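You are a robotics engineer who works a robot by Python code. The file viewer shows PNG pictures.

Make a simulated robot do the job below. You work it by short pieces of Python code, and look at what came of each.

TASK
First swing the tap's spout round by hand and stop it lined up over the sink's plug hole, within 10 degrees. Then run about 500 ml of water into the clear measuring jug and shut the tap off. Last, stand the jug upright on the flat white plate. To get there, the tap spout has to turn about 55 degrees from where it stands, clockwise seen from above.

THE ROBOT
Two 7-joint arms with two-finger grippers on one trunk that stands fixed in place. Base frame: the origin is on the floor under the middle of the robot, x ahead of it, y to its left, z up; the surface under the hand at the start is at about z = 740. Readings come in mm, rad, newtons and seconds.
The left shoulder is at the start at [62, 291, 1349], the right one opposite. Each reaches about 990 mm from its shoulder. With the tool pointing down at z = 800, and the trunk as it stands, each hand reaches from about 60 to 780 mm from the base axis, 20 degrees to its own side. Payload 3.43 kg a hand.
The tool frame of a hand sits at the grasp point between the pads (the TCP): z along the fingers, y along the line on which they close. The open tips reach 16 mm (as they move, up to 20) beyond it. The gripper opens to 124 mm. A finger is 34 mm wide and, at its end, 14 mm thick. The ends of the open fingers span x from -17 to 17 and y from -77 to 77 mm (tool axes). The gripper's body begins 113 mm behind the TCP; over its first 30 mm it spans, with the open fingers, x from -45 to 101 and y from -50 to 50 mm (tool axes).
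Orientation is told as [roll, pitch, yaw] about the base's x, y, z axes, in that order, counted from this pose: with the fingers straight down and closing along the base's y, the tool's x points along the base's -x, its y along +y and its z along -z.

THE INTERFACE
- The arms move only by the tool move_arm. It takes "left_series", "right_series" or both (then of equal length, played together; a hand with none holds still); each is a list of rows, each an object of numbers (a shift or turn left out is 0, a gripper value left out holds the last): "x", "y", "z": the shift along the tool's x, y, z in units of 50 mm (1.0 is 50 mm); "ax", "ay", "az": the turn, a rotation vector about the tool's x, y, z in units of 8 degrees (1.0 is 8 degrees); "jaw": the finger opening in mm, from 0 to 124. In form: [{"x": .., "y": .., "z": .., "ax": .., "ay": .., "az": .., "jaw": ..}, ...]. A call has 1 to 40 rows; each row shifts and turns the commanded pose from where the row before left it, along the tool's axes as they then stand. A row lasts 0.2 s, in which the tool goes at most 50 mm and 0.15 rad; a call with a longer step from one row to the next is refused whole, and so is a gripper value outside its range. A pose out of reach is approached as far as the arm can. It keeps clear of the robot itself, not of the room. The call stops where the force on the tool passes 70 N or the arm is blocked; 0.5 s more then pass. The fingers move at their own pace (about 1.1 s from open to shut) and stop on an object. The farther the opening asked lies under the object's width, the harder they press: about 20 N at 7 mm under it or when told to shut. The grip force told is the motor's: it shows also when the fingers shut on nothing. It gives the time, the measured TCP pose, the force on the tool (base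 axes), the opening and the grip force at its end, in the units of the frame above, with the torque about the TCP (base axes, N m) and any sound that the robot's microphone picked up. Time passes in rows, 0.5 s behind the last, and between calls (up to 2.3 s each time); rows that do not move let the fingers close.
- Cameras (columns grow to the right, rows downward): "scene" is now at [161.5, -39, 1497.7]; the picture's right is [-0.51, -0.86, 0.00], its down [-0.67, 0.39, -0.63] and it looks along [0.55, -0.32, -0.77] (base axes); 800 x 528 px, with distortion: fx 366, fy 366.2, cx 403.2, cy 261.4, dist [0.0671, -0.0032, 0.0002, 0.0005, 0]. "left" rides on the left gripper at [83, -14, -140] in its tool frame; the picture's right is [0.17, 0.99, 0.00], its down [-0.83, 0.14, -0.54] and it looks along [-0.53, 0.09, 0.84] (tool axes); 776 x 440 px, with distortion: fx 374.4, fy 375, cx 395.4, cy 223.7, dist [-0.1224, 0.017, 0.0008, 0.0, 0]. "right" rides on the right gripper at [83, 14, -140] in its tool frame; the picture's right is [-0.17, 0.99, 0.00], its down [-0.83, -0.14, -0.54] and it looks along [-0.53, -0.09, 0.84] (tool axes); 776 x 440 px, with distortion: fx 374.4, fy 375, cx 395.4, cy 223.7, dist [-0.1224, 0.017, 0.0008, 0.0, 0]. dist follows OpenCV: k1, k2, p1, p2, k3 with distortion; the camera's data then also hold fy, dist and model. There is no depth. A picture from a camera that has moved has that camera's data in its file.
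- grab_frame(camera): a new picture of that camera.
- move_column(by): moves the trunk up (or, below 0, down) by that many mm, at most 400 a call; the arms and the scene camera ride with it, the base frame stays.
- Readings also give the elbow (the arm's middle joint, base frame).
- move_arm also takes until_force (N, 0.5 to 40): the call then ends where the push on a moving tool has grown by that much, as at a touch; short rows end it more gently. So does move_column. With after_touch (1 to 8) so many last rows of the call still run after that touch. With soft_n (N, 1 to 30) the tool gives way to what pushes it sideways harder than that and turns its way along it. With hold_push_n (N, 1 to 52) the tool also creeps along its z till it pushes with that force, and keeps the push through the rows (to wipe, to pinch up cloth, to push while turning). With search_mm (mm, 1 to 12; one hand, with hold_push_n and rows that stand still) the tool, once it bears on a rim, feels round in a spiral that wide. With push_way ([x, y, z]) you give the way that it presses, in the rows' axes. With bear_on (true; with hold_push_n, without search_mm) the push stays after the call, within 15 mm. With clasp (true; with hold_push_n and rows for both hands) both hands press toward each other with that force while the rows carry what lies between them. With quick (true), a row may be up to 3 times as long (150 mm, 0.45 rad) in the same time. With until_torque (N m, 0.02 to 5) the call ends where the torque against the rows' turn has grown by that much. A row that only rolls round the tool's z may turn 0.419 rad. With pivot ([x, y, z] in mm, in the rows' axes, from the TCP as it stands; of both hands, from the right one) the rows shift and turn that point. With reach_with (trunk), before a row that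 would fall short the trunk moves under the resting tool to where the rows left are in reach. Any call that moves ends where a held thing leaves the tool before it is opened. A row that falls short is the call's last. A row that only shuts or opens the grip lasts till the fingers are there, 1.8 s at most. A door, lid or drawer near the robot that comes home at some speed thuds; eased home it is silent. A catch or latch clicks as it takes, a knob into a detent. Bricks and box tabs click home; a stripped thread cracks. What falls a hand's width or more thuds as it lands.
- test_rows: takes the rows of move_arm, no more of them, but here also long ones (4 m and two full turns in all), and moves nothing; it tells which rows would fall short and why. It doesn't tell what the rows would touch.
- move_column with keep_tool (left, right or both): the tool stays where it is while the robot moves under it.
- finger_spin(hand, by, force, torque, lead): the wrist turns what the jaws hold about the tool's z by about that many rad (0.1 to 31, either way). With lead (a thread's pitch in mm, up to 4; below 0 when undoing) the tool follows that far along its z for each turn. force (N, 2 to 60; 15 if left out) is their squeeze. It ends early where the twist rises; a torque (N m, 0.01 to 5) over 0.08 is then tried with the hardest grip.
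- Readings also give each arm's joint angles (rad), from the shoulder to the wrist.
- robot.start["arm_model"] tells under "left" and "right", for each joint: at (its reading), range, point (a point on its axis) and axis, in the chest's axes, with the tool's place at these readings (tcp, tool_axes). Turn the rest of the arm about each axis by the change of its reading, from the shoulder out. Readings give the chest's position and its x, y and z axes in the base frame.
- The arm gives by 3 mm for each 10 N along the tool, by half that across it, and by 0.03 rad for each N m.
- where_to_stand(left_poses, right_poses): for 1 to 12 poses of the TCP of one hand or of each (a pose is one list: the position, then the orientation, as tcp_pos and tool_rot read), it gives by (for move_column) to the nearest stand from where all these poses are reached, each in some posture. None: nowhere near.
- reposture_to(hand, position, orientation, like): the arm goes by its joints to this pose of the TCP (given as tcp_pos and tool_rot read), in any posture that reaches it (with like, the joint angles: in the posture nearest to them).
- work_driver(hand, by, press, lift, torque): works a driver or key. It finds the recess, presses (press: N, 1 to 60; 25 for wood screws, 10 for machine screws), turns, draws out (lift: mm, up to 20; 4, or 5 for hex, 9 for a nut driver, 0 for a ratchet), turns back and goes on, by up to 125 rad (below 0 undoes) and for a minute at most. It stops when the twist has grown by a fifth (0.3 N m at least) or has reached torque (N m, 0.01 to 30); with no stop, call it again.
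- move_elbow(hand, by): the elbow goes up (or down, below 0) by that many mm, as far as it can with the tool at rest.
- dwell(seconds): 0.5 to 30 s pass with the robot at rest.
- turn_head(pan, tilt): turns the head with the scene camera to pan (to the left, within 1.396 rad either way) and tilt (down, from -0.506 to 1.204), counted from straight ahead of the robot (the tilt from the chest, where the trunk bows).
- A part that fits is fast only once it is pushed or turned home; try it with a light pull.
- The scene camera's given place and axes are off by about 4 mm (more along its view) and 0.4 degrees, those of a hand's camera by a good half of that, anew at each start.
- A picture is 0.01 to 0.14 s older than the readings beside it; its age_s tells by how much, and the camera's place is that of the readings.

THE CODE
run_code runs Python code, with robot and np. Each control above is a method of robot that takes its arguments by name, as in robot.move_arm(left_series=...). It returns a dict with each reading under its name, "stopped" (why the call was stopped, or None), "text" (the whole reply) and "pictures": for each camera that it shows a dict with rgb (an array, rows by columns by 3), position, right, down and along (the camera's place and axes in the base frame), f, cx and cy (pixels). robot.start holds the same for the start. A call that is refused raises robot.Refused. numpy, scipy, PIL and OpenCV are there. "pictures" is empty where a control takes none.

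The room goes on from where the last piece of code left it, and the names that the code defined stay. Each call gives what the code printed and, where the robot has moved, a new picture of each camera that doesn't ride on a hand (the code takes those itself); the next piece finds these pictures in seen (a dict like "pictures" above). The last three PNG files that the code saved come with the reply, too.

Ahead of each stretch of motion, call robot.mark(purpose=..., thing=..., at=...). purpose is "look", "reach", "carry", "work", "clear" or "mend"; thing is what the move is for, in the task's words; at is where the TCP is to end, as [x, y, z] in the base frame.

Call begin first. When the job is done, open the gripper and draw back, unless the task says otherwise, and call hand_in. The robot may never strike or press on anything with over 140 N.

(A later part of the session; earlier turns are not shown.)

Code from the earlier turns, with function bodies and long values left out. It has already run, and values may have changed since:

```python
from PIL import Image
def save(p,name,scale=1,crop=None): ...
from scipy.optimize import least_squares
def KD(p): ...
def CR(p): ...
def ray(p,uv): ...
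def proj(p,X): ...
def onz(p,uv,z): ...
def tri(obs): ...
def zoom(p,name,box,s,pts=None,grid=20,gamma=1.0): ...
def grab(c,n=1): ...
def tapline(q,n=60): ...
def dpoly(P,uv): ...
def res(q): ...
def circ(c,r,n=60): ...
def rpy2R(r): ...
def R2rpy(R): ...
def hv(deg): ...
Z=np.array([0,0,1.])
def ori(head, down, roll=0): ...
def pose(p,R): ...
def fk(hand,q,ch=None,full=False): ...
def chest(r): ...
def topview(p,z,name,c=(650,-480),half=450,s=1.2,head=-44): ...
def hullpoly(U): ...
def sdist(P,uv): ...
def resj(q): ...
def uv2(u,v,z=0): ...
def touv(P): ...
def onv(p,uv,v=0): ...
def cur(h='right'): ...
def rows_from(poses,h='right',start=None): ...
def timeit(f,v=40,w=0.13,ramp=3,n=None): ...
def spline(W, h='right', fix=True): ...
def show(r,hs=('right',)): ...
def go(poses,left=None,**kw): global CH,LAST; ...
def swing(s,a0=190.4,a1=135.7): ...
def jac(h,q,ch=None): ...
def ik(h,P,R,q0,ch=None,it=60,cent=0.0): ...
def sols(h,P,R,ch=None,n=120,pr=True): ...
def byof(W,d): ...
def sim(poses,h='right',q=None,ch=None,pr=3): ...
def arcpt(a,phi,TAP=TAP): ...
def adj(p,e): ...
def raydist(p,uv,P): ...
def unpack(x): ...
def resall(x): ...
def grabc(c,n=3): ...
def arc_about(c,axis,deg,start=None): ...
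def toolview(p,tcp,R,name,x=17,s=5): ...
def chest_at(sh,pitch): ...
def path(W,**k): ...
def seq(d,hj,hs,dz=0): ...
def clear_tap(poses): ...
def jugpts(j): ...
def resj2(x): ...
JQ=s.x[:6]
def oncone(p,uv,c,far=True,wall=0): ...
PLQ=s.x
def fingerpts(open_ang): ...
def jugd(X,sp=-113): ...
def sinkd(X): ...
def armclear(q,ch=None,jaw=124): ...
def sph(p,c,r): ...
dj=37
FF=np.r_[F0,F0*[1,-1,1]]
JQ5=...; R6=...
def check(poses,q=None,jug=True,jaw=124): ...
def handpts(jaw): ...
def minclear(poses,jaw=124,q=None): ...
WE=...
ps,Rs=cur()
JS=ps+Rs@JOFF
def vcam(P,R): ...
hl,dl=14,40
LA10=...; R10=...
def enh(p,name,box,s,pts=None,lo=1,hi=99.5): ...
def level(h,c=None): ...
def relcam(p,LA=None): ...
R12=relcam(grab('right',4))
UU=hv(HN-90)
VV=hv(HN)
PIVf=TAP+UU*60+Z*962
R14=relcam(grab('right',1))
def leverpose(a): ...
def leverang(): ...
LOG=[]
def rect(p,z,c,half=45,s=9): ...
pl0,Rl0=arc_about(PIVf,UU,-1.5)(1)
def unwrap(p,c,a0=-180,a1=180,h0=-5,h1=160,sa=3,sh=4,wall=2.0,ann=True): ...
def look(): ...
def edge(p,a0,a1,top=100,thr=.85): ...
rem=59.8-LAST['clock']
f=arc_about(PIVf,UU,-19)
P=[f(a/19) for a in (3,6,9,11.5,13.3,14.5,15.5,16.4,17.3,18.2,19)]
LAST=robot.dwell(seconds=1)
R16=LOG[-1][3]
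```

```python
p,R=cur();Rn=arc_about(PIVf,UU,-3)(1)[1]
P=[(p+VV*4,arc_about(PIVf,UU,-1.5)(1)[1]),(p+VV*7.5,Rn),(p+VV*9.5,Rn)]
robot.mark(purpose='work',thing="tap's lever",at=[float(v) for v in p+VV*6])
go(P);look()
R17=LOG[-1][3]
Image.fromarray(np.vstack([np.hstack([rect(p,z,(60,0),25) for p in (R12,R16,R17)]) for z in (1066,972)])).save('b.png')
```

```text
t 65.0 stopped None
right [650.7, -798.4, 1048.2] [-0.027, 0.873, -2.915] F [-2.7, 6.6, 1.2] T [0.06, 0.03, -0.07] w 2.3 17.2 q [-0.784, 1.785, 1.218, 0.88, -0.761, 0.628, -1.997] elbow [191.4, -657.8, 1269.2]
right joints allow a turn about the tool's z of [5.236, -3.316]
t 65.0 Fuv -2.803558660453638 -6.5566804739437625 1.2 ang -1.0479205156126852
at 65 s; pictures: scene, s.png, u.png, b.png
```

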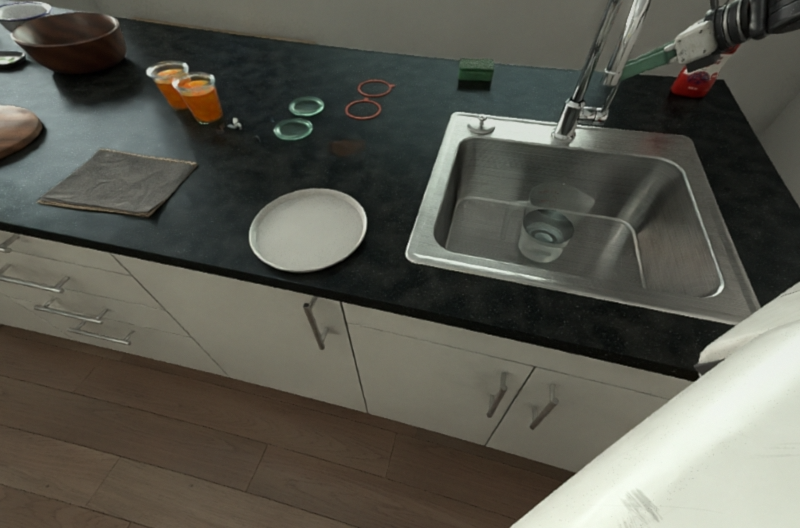

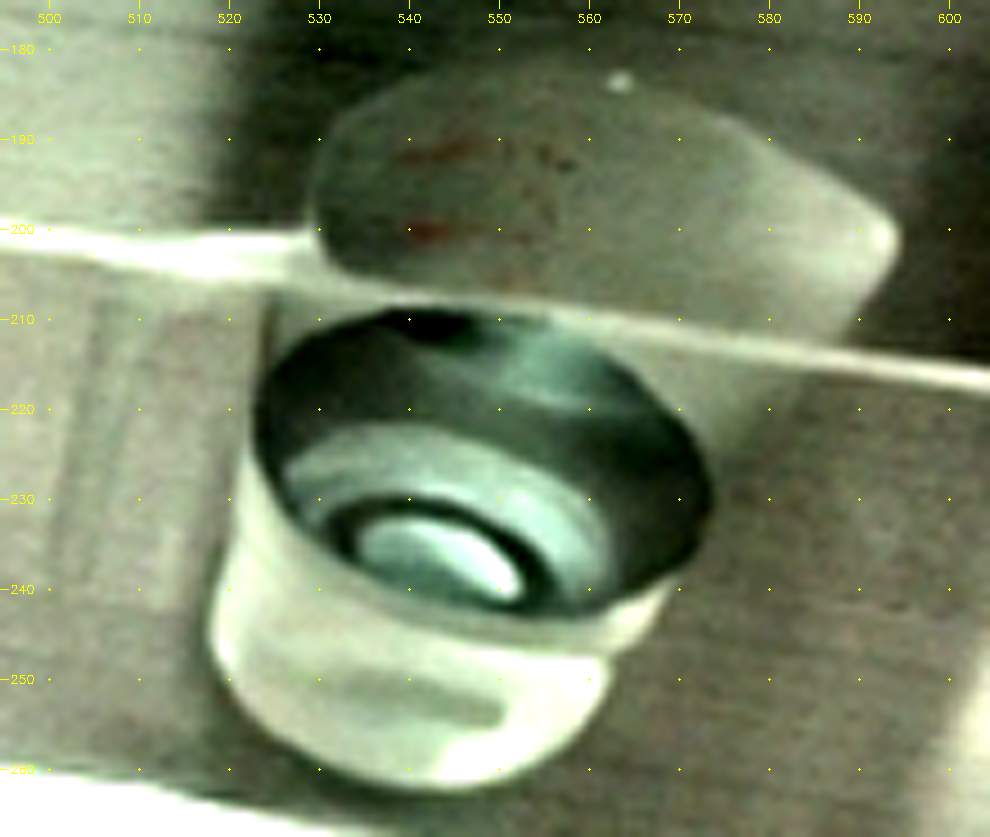

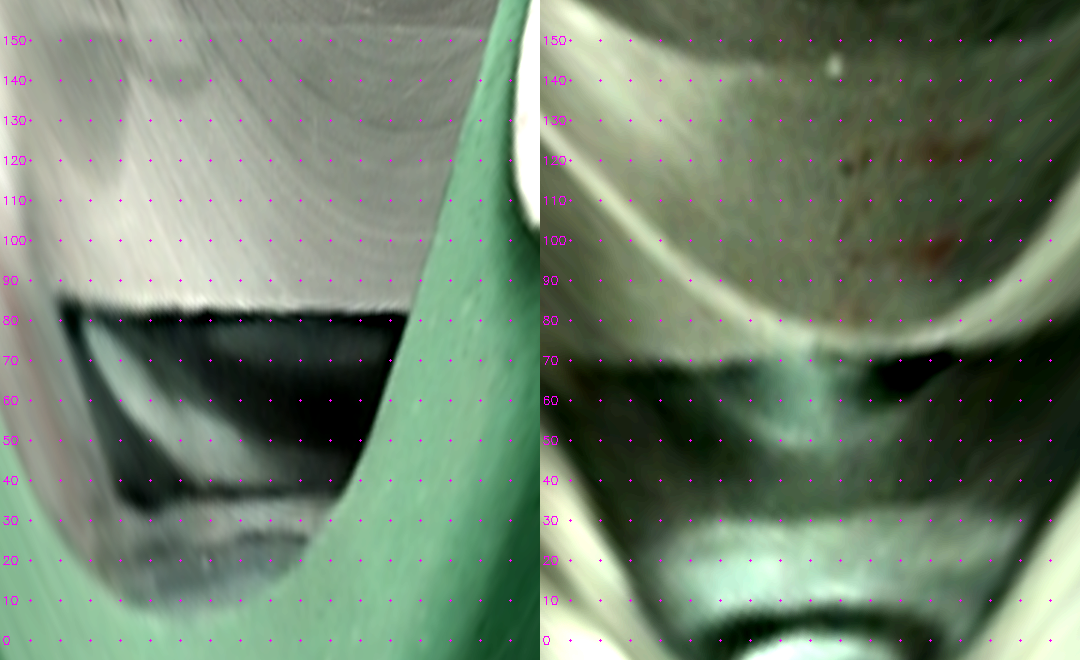

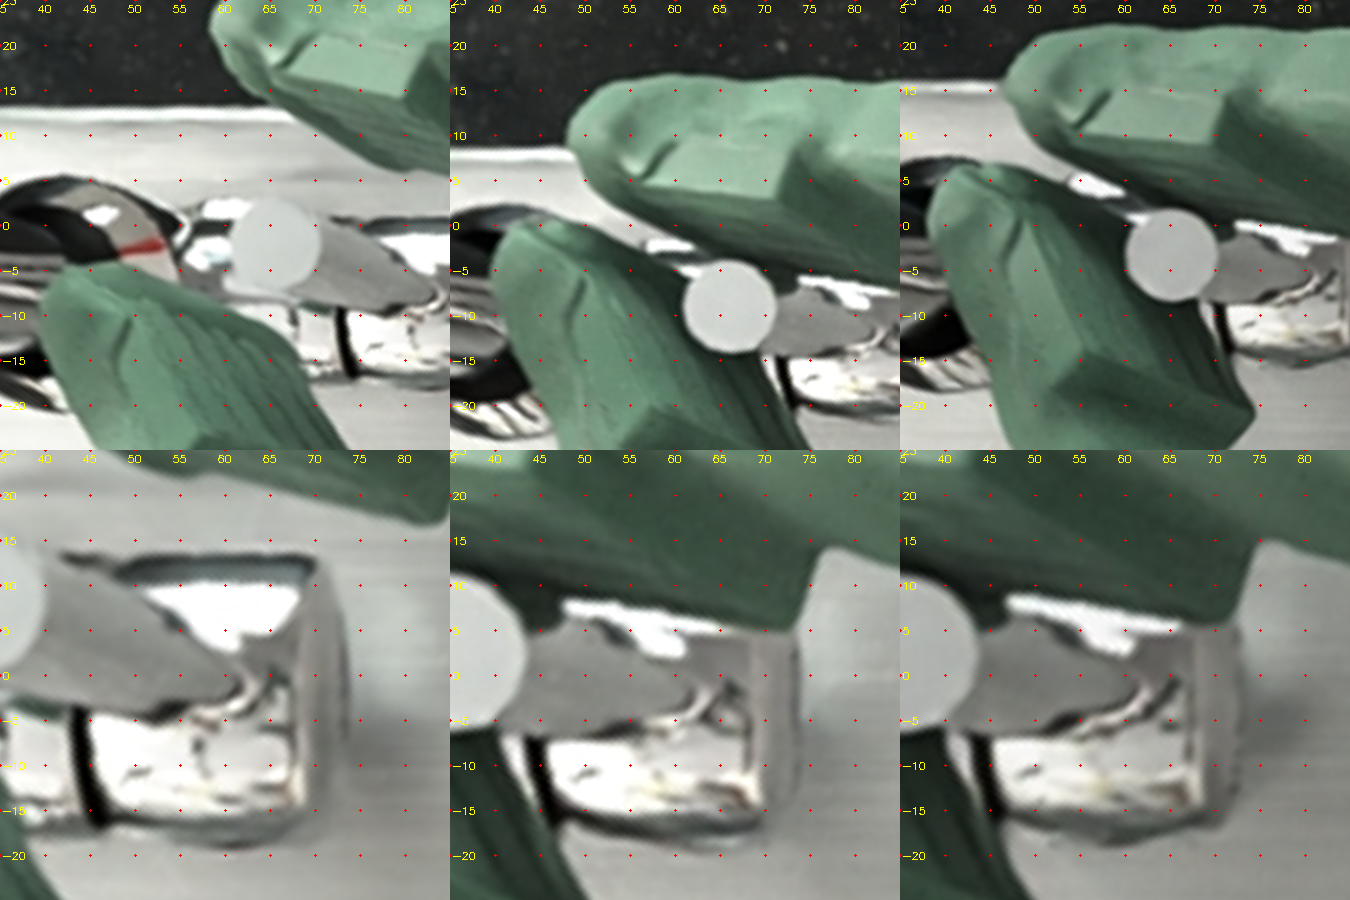

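```python
p,R=cur()
go([(p+VV*2,R),(p+VV*3.5,R)]);look()
R18=LOG[-1][3]
Image.fromarray(np.vstack([np.hstack([rect(p,z,(60,0),25) for p in (R12,R17,R18)]) for z in (1066,972)])).save('b.png')
```

```text
t 65.5 stopped None
right [651.7, -799.5, 1049.4] [-0.036, 0.875, -2.916] F [-5.0, 13.0, 2.0] T [0.12, 0.04, -0.13] w 1.3 15.8 q [-0.789, 1.798, 1.213, 0.857, -0.757, 0.646, -1.997] elbow [199.3, -661.5, 1273.2]
right joints allow a turn about the tool's z of [5.411, -3.142]
t 65.5 Fuv -5.745573332907142 -12.688119918892093 2.0 ang -1.9902044732496103
at 66 s; pictures: scene, s.png, u.png, b.png
```

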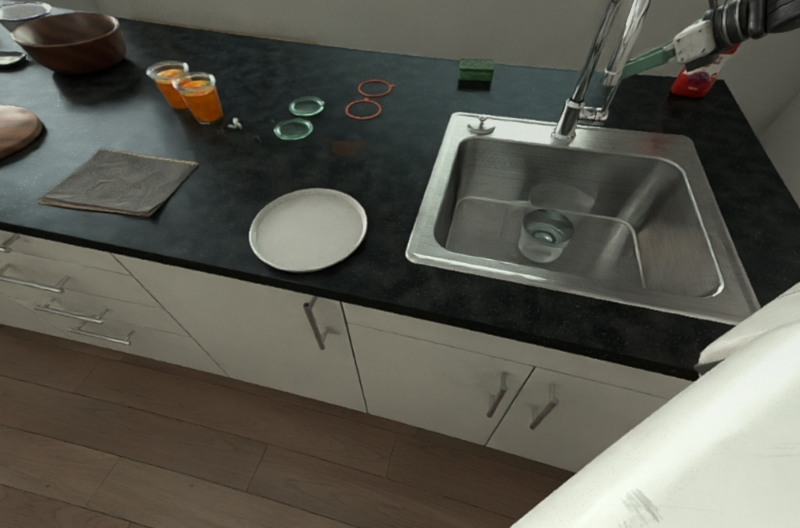

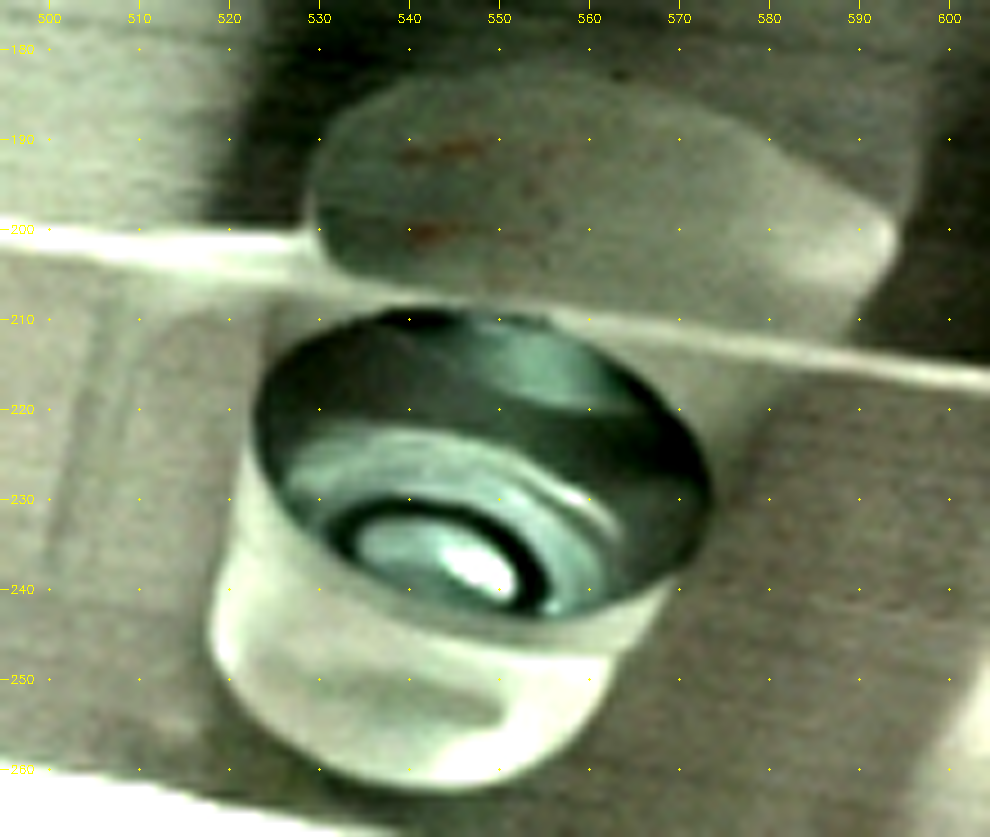

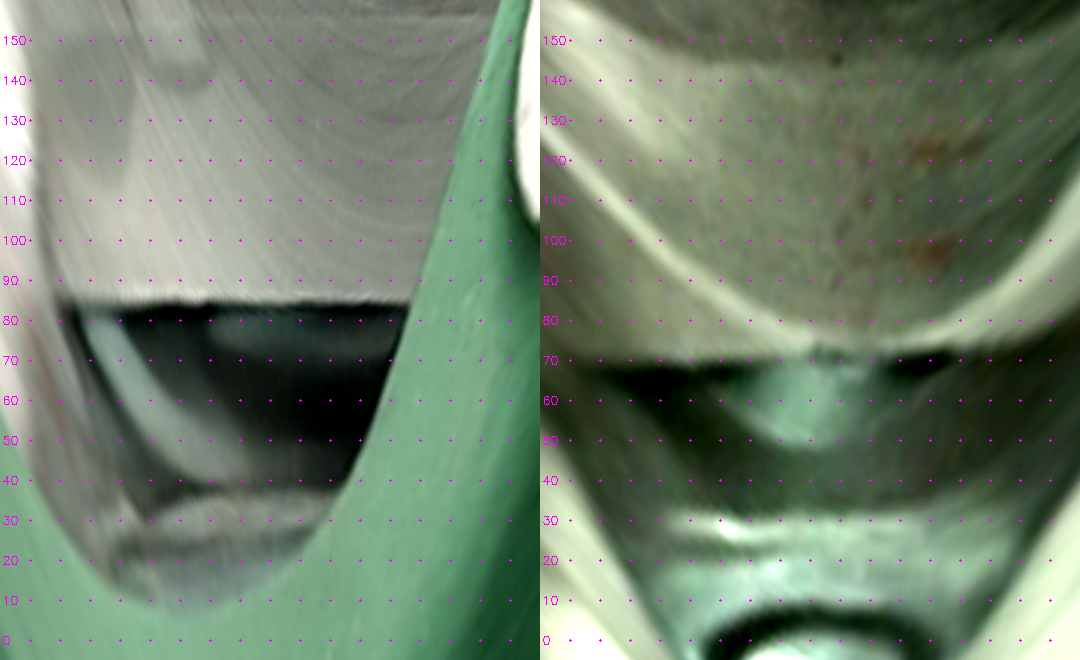

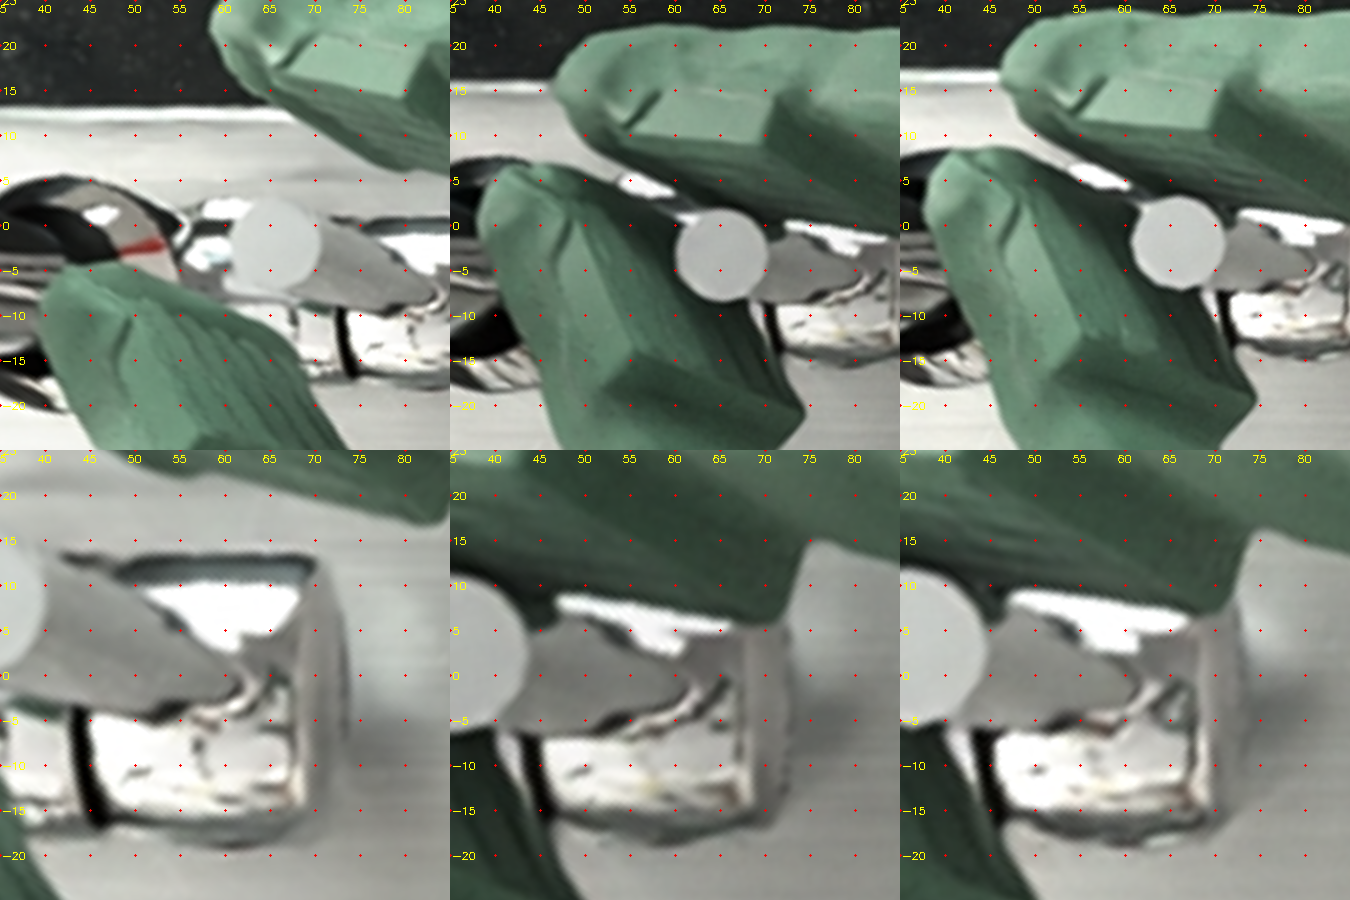

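```python
robot.mark(purpose='clear',thing="tap's lever",at=[float(v) for v in cur()[0]])
go([(*cur(),38)])
R19=relcam(grab('right',2))
p,R=cur();preS=ps-hv(10)*42+Z*30
D=timeit(spline([list(p)+[hl,dl,0],list(p-R[:,2]*58)+[hl,dl,0],[490,-770,1055,13,40.5,0],[443,-660,945,11,41,0],list(preS)+[10,39.5,0]]),v=36,ramp=3)
D=[(p,R,float(np.interp(i,[0,3,9],[38,40,124]))) for i,(p,R) in enumerate(D)]
m=minclear(D);print(m.min(0)[:8],m[:,0],m[:,4])
print([round(jugd(p-JS+FF@R.T)[0].min()) for p,R,j in D])
t=robot.test_rows(right_series=rows_from(D+[(ps,Rs)]))['text'];print(t)
if t=='every row is in reach' and m[:,0].min()>20 and m[3:,4].min()>40:
    robot.mark(purpose='reach',thing="clear measuring jug",at=[float(v) for v in ps])
    go(D)
    R20=relcam(grab('right',3));S20=grabc('scene',4);LA20=LAST
    R10r=relcam(R10,LA10)
    zoom(R20,'a.png',(220,0,600,320),4,proj(R20,jugpts(np.r_[JS,JQ[3:]])));zoom(S20,'s.png',(480,40,720,280),4,gamma=.8)
Image.fromarray(np.vstack([np.hstack([rect(p,z,(60,0),25) for p in (R12,R18,R19)]) for z in (1066,972)])).save('b.png')
```

```text
t 67.2 stopped None
right [651.8, -799.3, 1049.2] [-0.033, 0.872, -2.916] F [0.5, -0.6, -0.4] T [0.02, -0.03, -0.02] w 38.0 0.0 q [-0.778, 1.792, 1.211, 0.874, -0.761, 0.63, -1.995] elbow [198.7, -658.4, 1270.4]
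left_mean force [0.23, 0.06, -0.13]
right_mean force [0.01, 0.45, 0.42]
right joints allow a turn about the tool's z of [5.236, -3.142]
[ 27. 100. 144. 144.  13. 216. 222. 222.] [119. 132. 147. 147. 141. 133. 124. 114. 103.  90.  83.  77.  52.  40.  34.  29.  27.] [ 13.  23.  43.  74. 104. 112. 106. 106. 115. 131. 126. 123. 122. 118. 117. 117. 118.]
[169, 180, 192, 188, 179, 168, 156, 141, 121, 101, 82, 65, 49, 27, 21, 17, 16]
every row is in reach
t 70.9 stopped None
right [487.9, -629.3, 848.7] [0.008, 0.885, -2.967] F [0.6, 0.0, -0.2] T [0.0, 0.0, 0.01] w 123.8 0.0 q [-0.248, 1.012, 0.611, 1.838, -0.6, -0.07, -2.094] elbow [-27.4, -630.4, 1099.2]
right joints allow a turn about the tool's z of [5.411, -1.047]
at 71 s; pictures: scene, a.png, s.png, b.png
```

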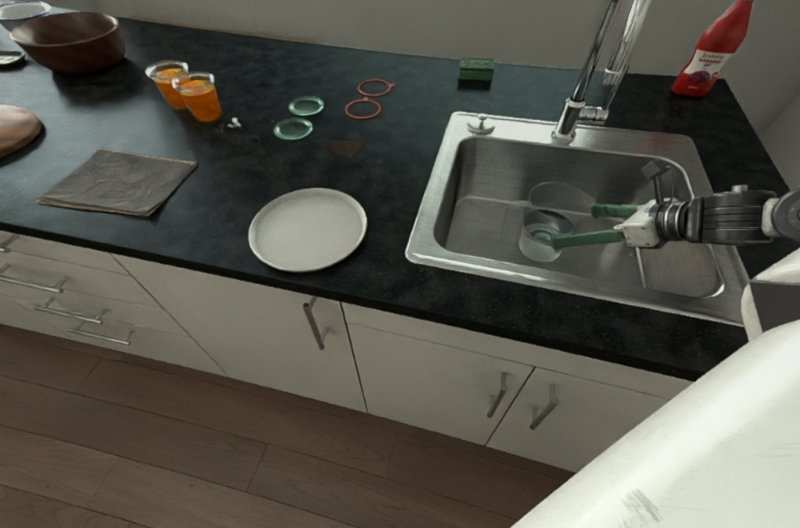

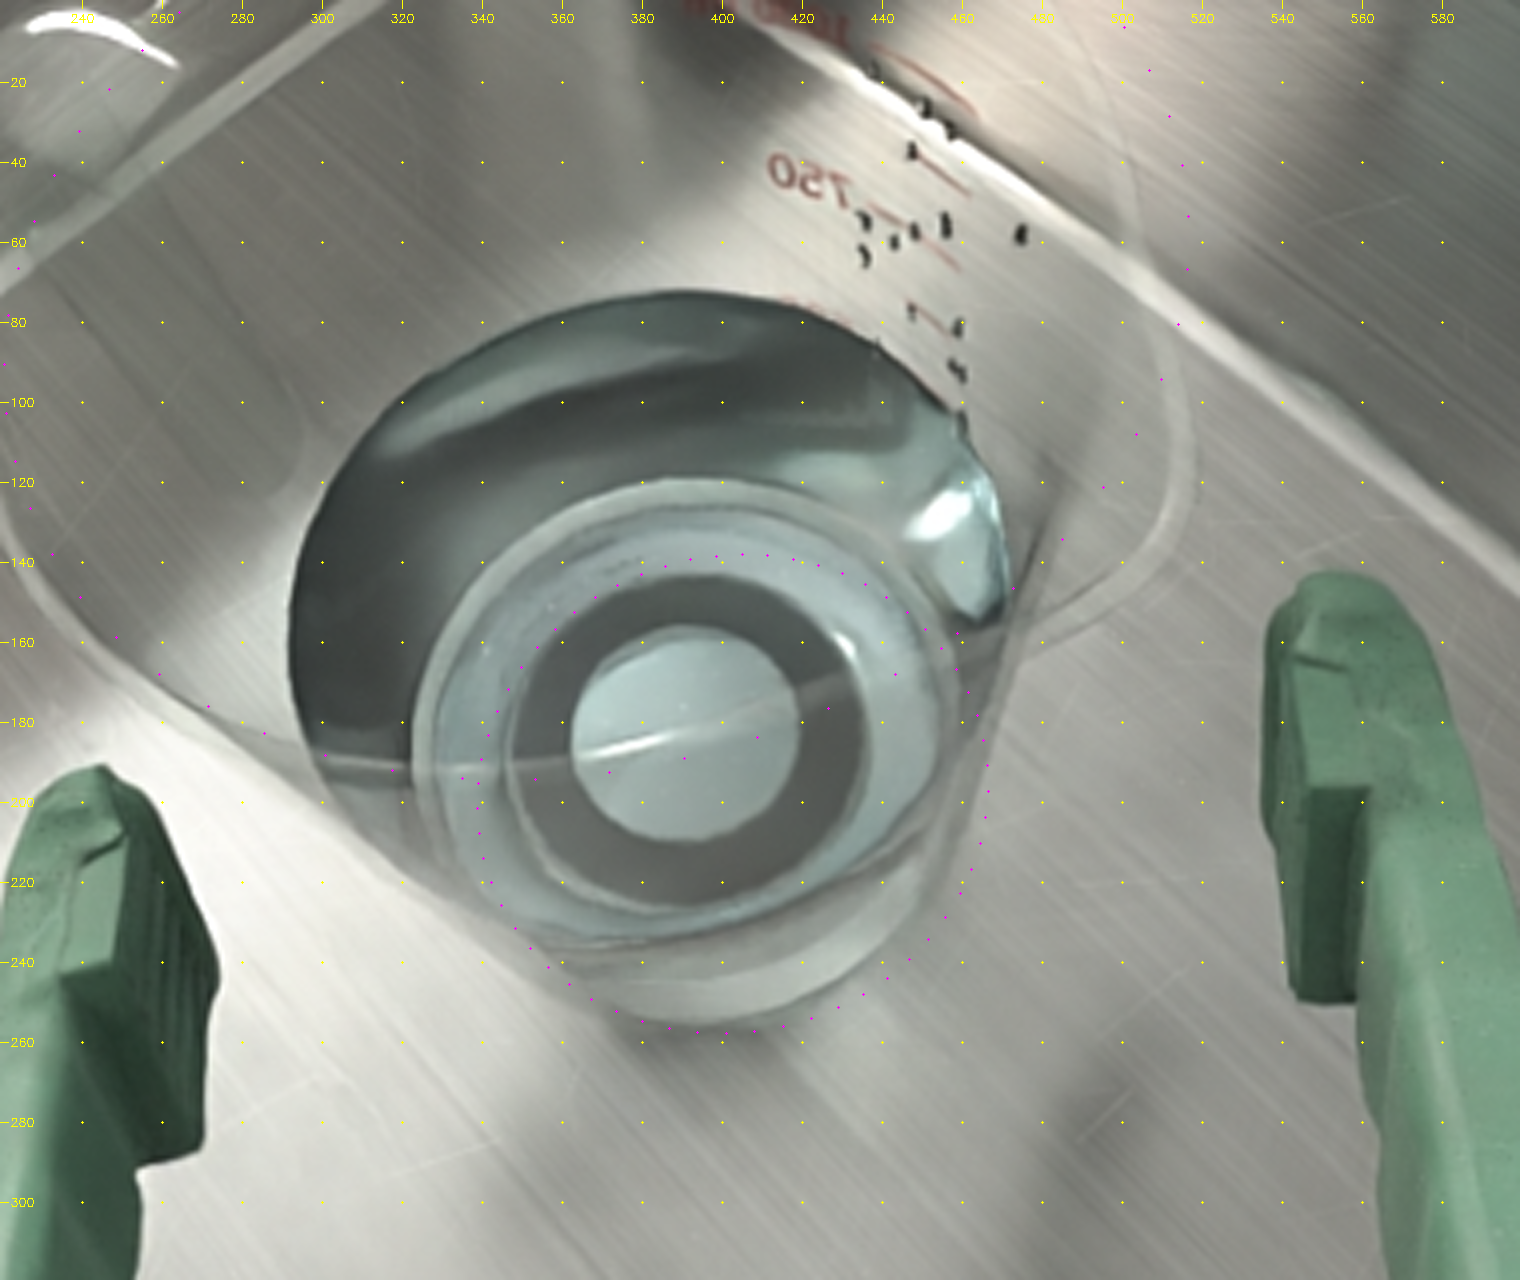

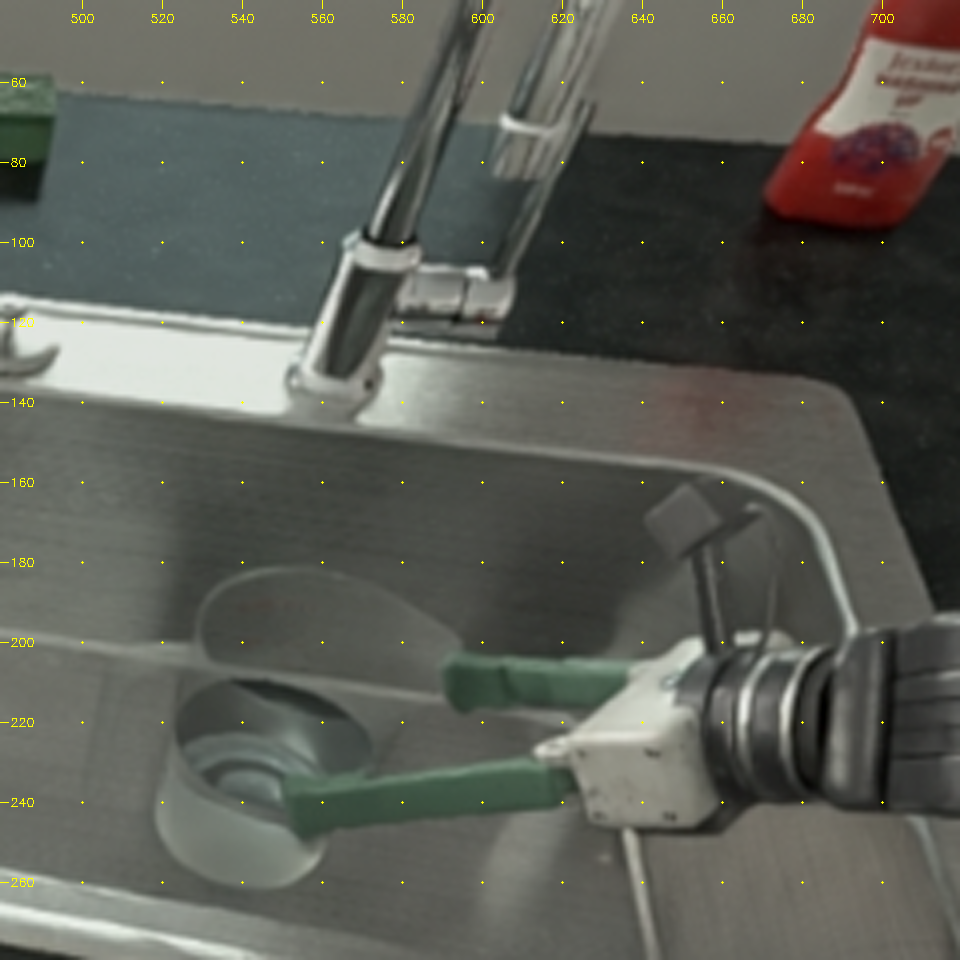

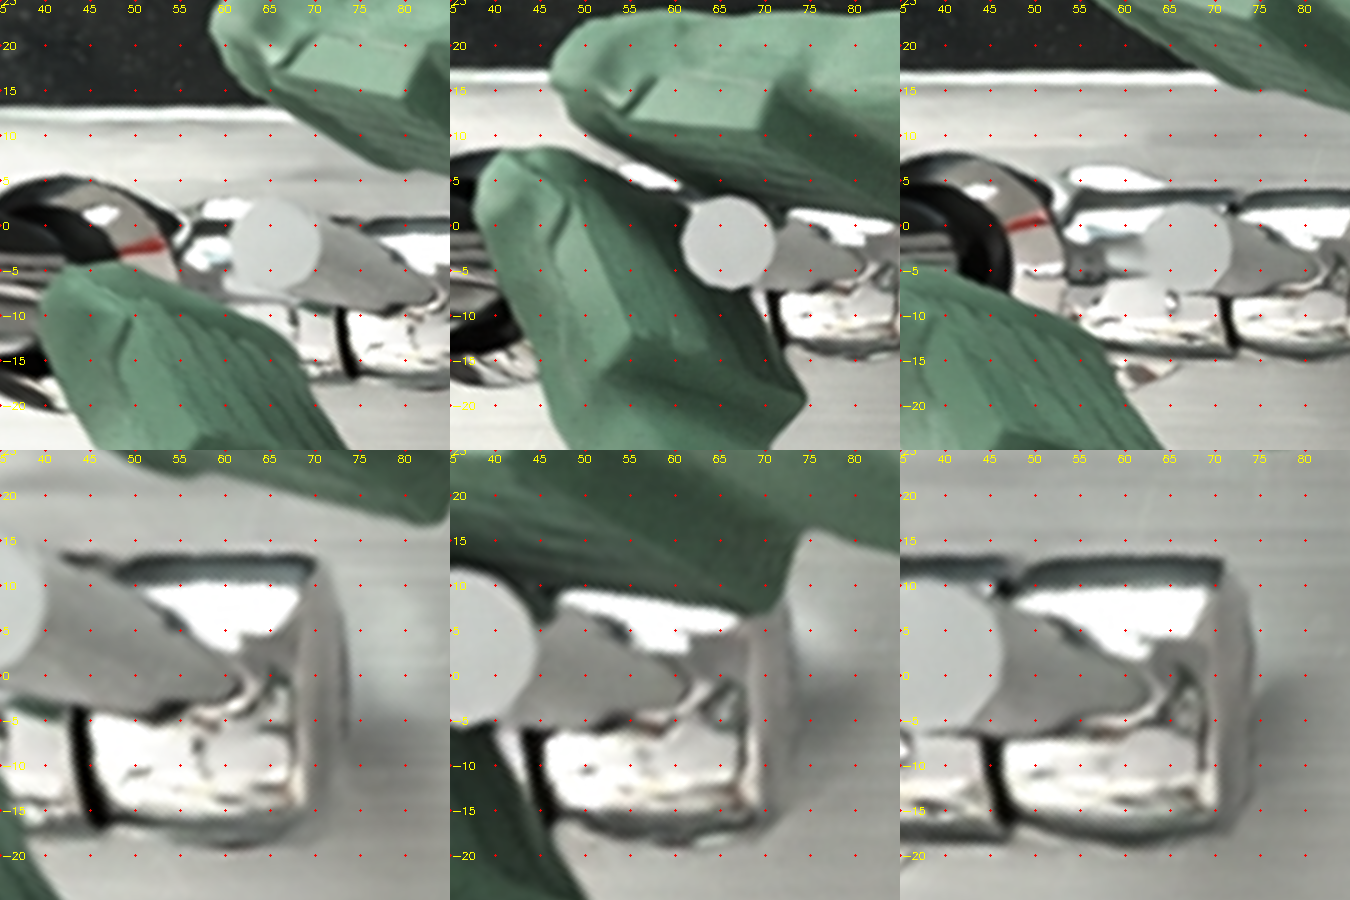

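```python
rim=[(219.5,133),(230,156),(260,179.5),(300,193.5),(340,195),(380,190),(491,10),(502,40)]
out=[(360,243),(380,253),(400,255.5),(420,251),(440,239),(452,222),(465,190),(320,218)]
def rj(x):
    c=np.array([x[0],x[1],x[2]]);B=circ(c+Z*2,JQ[3],90);T=circ(c+Z*JQ[5],JQ[4],90)
    return [sdist(proj(R20,T),uv) for uv in rim]+[sdist(hullpoly(proj(R20,np.r_[B,T])),uv) for uv in out]
s=least_squares(rj,JS);JS2=s.x;print(JS2,JS,np.round(s.fun,1))
for nm,uv,w in ((1000,(450,17.5),0),(875,(456,43.5),0),(750,(440,52),0),(625,(453,80),0),('water',(445,91),1.5),('water',(452,98),1.5),('water',(400,72),1.5),('water',(340,84),1.5)): print(nm,oncone(R20,uv,JS2,wall=w))
G2=JS2-hv(10)*15.5+Z*84;print(G2,ps)
B=timeit(spline([list(cur()[0])+[10,39.5,0],list(G2-hv(10)*17+Z*10)+[10,37.6,0],list(G2)+[10,dj,0]]),v=16,ramp=2)
print([round(jugd(p-JS2+FF@R.T)[0].min(),1) for p,R in B],minclear(B)[:,0])
if np.abs(s.fun).max()<3 and np.linalg.norm(G2-ps)<7:
    robot.mark(purpose='reach',thing="clear measuring jug",at=[float(v) for v in G2])
    go(B+[(*B[-1],102)])
    R21=relcam(grab('right',2));LA21=LAST
    zoom(R21,'a.png',(180,0,640,440),3,proj(R6,jugpts(JQ5)))
```

```text
[ 540.919 -610.676  737.481] [ 541.103 -615.513  737.8  ] [-0.7  2.8  2.   1.6  0.1  1.1  0.8  0.1 -4.6 -3.1 -1.5 -0.8  0.  -1.   0.3 -1.9]
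1000 (np.float64(126.14680588125361), np.float64(-42.92634538736372))
875 (np.float64(113.375636791033), np.float64(-48.282760295868236))
750 (np.float64(100.46008276862585), np.float64(-37.56467064416063))
625 (np.float64(86.84796160243934), np.float64(-48.87712001199921))
water (np.float64(75.09039158486337), np.float64(-44.50024092141193))
water (np.float64(74.4762937431907), np.float64(-51.33099781501226))
water (np.float64(75.82767207223651), np.float64(-9.812922869900946))
water (np.float64(75.80769994753177), np.float64(32.73404973281804))
[ 525.655 -613.368  821.481] [ 526.  -617.   821.7]
[np.float64(10.6), np.float64(10.1), np.float64(9.1), np.float64(5.9), np.float64(3.4), np.float64(2.6)] [26. 30. 34. 33. 33. 33.]
at 71 s; pictures: none, as the robot has not moved
```

```python
out=out[2:]
s=least_squares(rj,JS,loss='soft_l1');JS2=s.x;print(JS2,np.round(s.fun,1))
G2=JS2-hv(10)*15.5+Z*84;G2[2]=821.5;print(G2,ps)
B=timeit(spline([list(cur()[0])+[10,39.5,0],list(G2-hv(10)*17+Z*10)+[10,37.6,0],list(G2)+[10,dj,0]]),v=16,ramp=2)
if np.abs(s.fun).max()<3 and np.linalg.norm(G2-ps)<7:
    robot.mark(purpose='reach',thing="clear measuring jug",at=[float(v) for v in G2])
    go(B+[(*B[-1],102)])
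    R21=relcam(grab('right',2));LA21=LAST
    zoom(R21,'a.png',(180,0,640,440),3,proj(R6,jugpts(JQ5)))
```

```text
[ 540.551 -610.631  737.869] [-1.6  1.9  1.2  0.9 -0.4  0.7  0.7  0.  -1.9 -1.1 -0.2 -1.1  0.3 -2.5]
[ 525.287 -613.322  821.5  ] [ 526.  -617.   821.7]
t 73.1 stopped None
right [525.3, -614.1, 821.8] [0.004, 0.922, -2.968] F [-0.7, -0.9, 0.8] T [0.01, 0.01, 0.02] w 117.4 20.3 q [-0.066, 1.021, 0.384, 1.758, -0.503, -0.08, -2.138] elbow [3.5, -625.1, 1077.3]
right joints allow a turn about the tool's z of [5.585, -1.222]
at 73 s; pictures: scene, a.png
```

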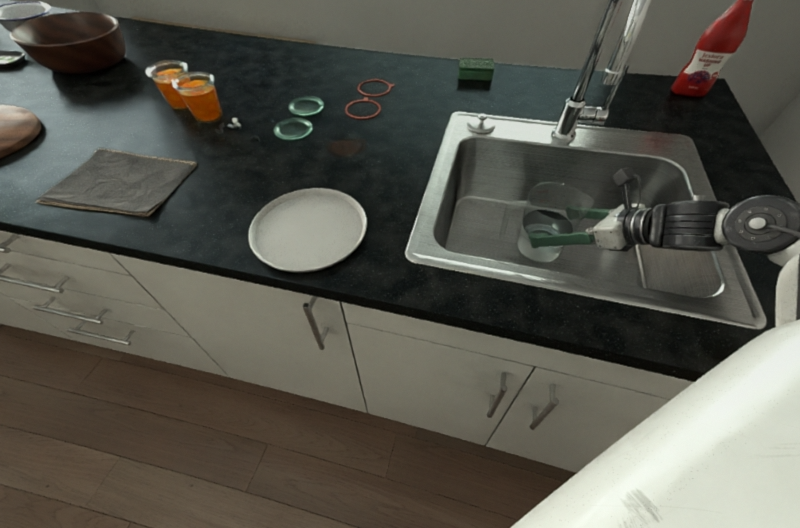

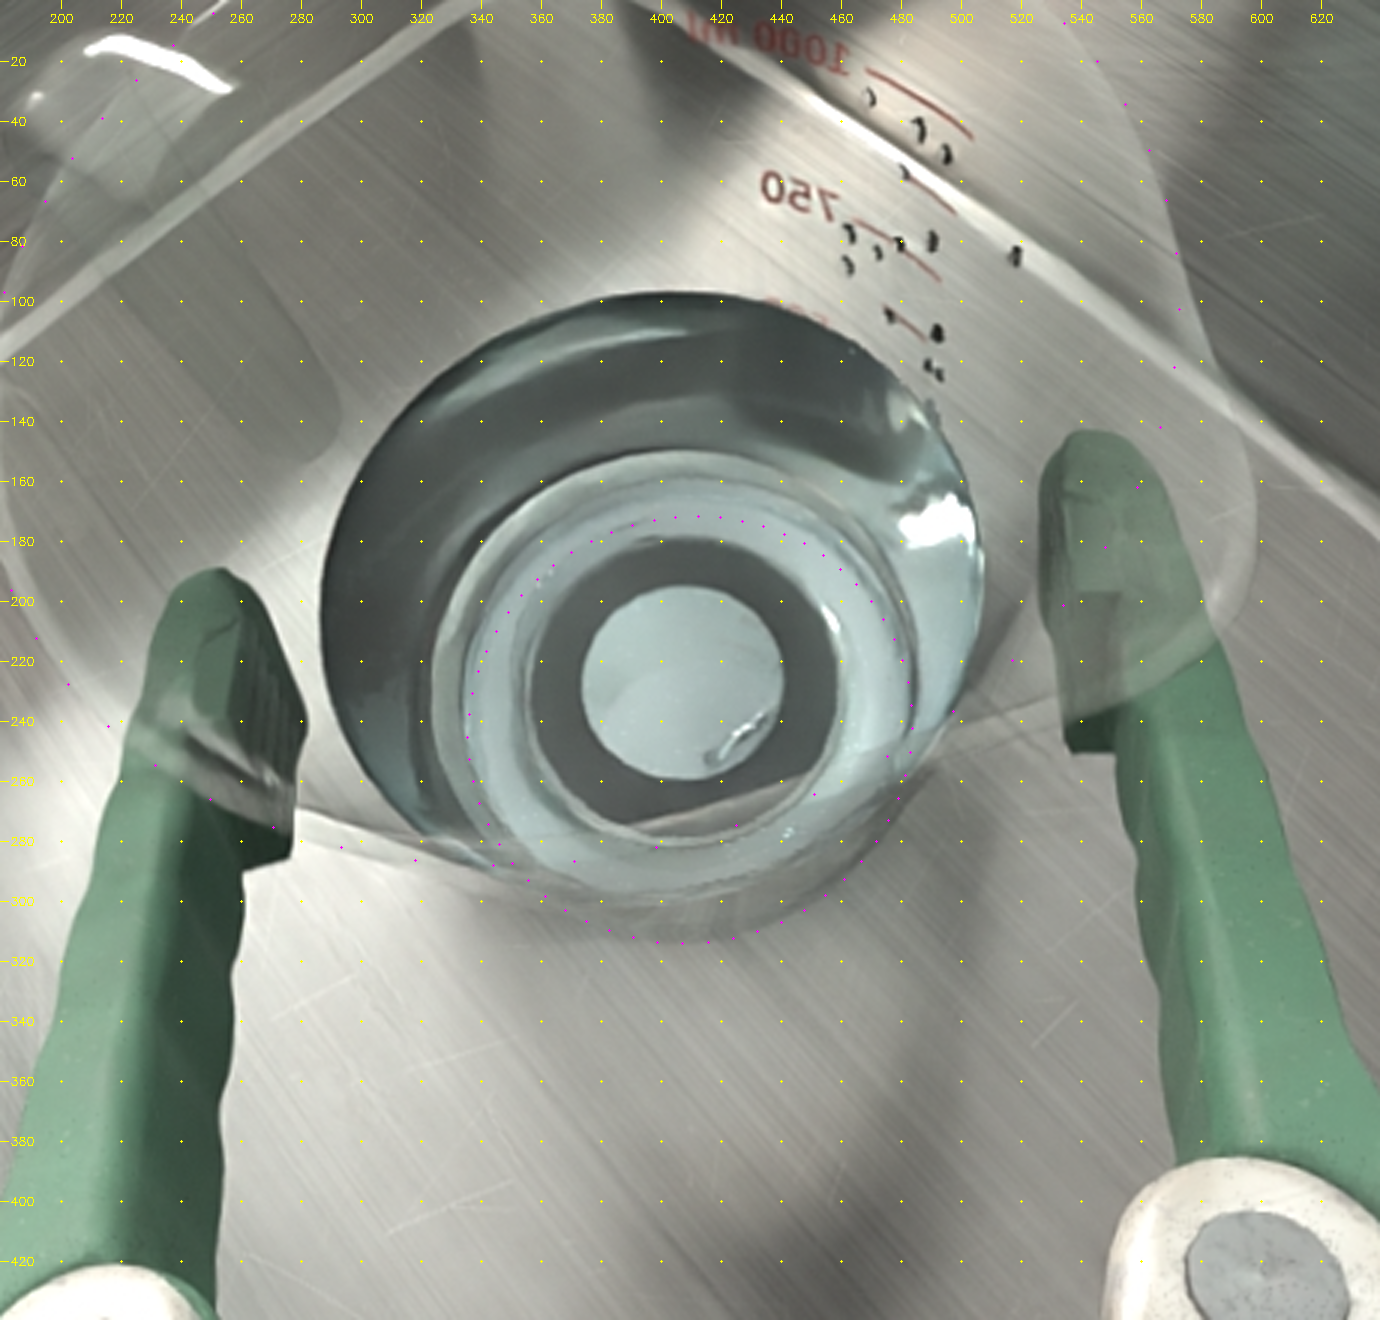

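```python
p2,R2g=cur()
PLc=np.array([PLQ[0],PLQ[1],913.]);PLT=PLc-hv(10)*15.5+Z*84
robot.mark(purpose='carry',thing="clear measuring jug",at=[float(v) for v in PLT])
r=go([(p2+Z*d,R2g) for d in (2,6,12,18,23,25)])
R22=relcam(grab('right',1))
LAST=robot.dwell(seconds=2);show(LAST);WF=LAST
R23=relcam(grab('right',1));S23=grabc('scene',2)
print('ml',(WE['right_mean force'][2]-WF['right_mean force'][2])/9.81*1000)
zoom(R22,'a.png',(180,0,640,440),2,proj(R6,jugpts(JQ5)));zoom(R23,'b.png',(180,0,640,440),2,proj(R6,jugpts(JQ5)));zoom(S23,'s.png',(480,140,720,280),5,gamma=.8)
```

```text
t 75.4 stopped None
right [525.1, -613.8, 846.3] [0.004, 0.922, -2.969] F [0.3, 0.5, -6.4] T [-0.02, -0.01, -0.01] w 116.2 19.8 q [-0.103, 1.03, 0.468, 1.808, -0.557, -0.099, -2.096] elbow [-2.9, -630.5, 1088.8]
right joints allow a turn about the tool's z of [5.411, -1.047]
t 77.4 stopped None
right [525.2, -613.9, 846.2] [0.004, 0.922, -2.969] F [1.7, 0.7, -7.1] T [-0.03, 0.0, -0.03] w 116.2 20.3 q [-0.103, 1.03, 0.468, 1.806, -0.557, -0.099, -2.096] elbow [-2.9, -630.5, 1088.8]
left_mean force [0.07, 0.14, 0.06]
right_mean force [-0.03, -0.14, -6.93]
ml 539.2456676860346
at 77 s; pictures: scene, a.png, b.png, s.png
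```

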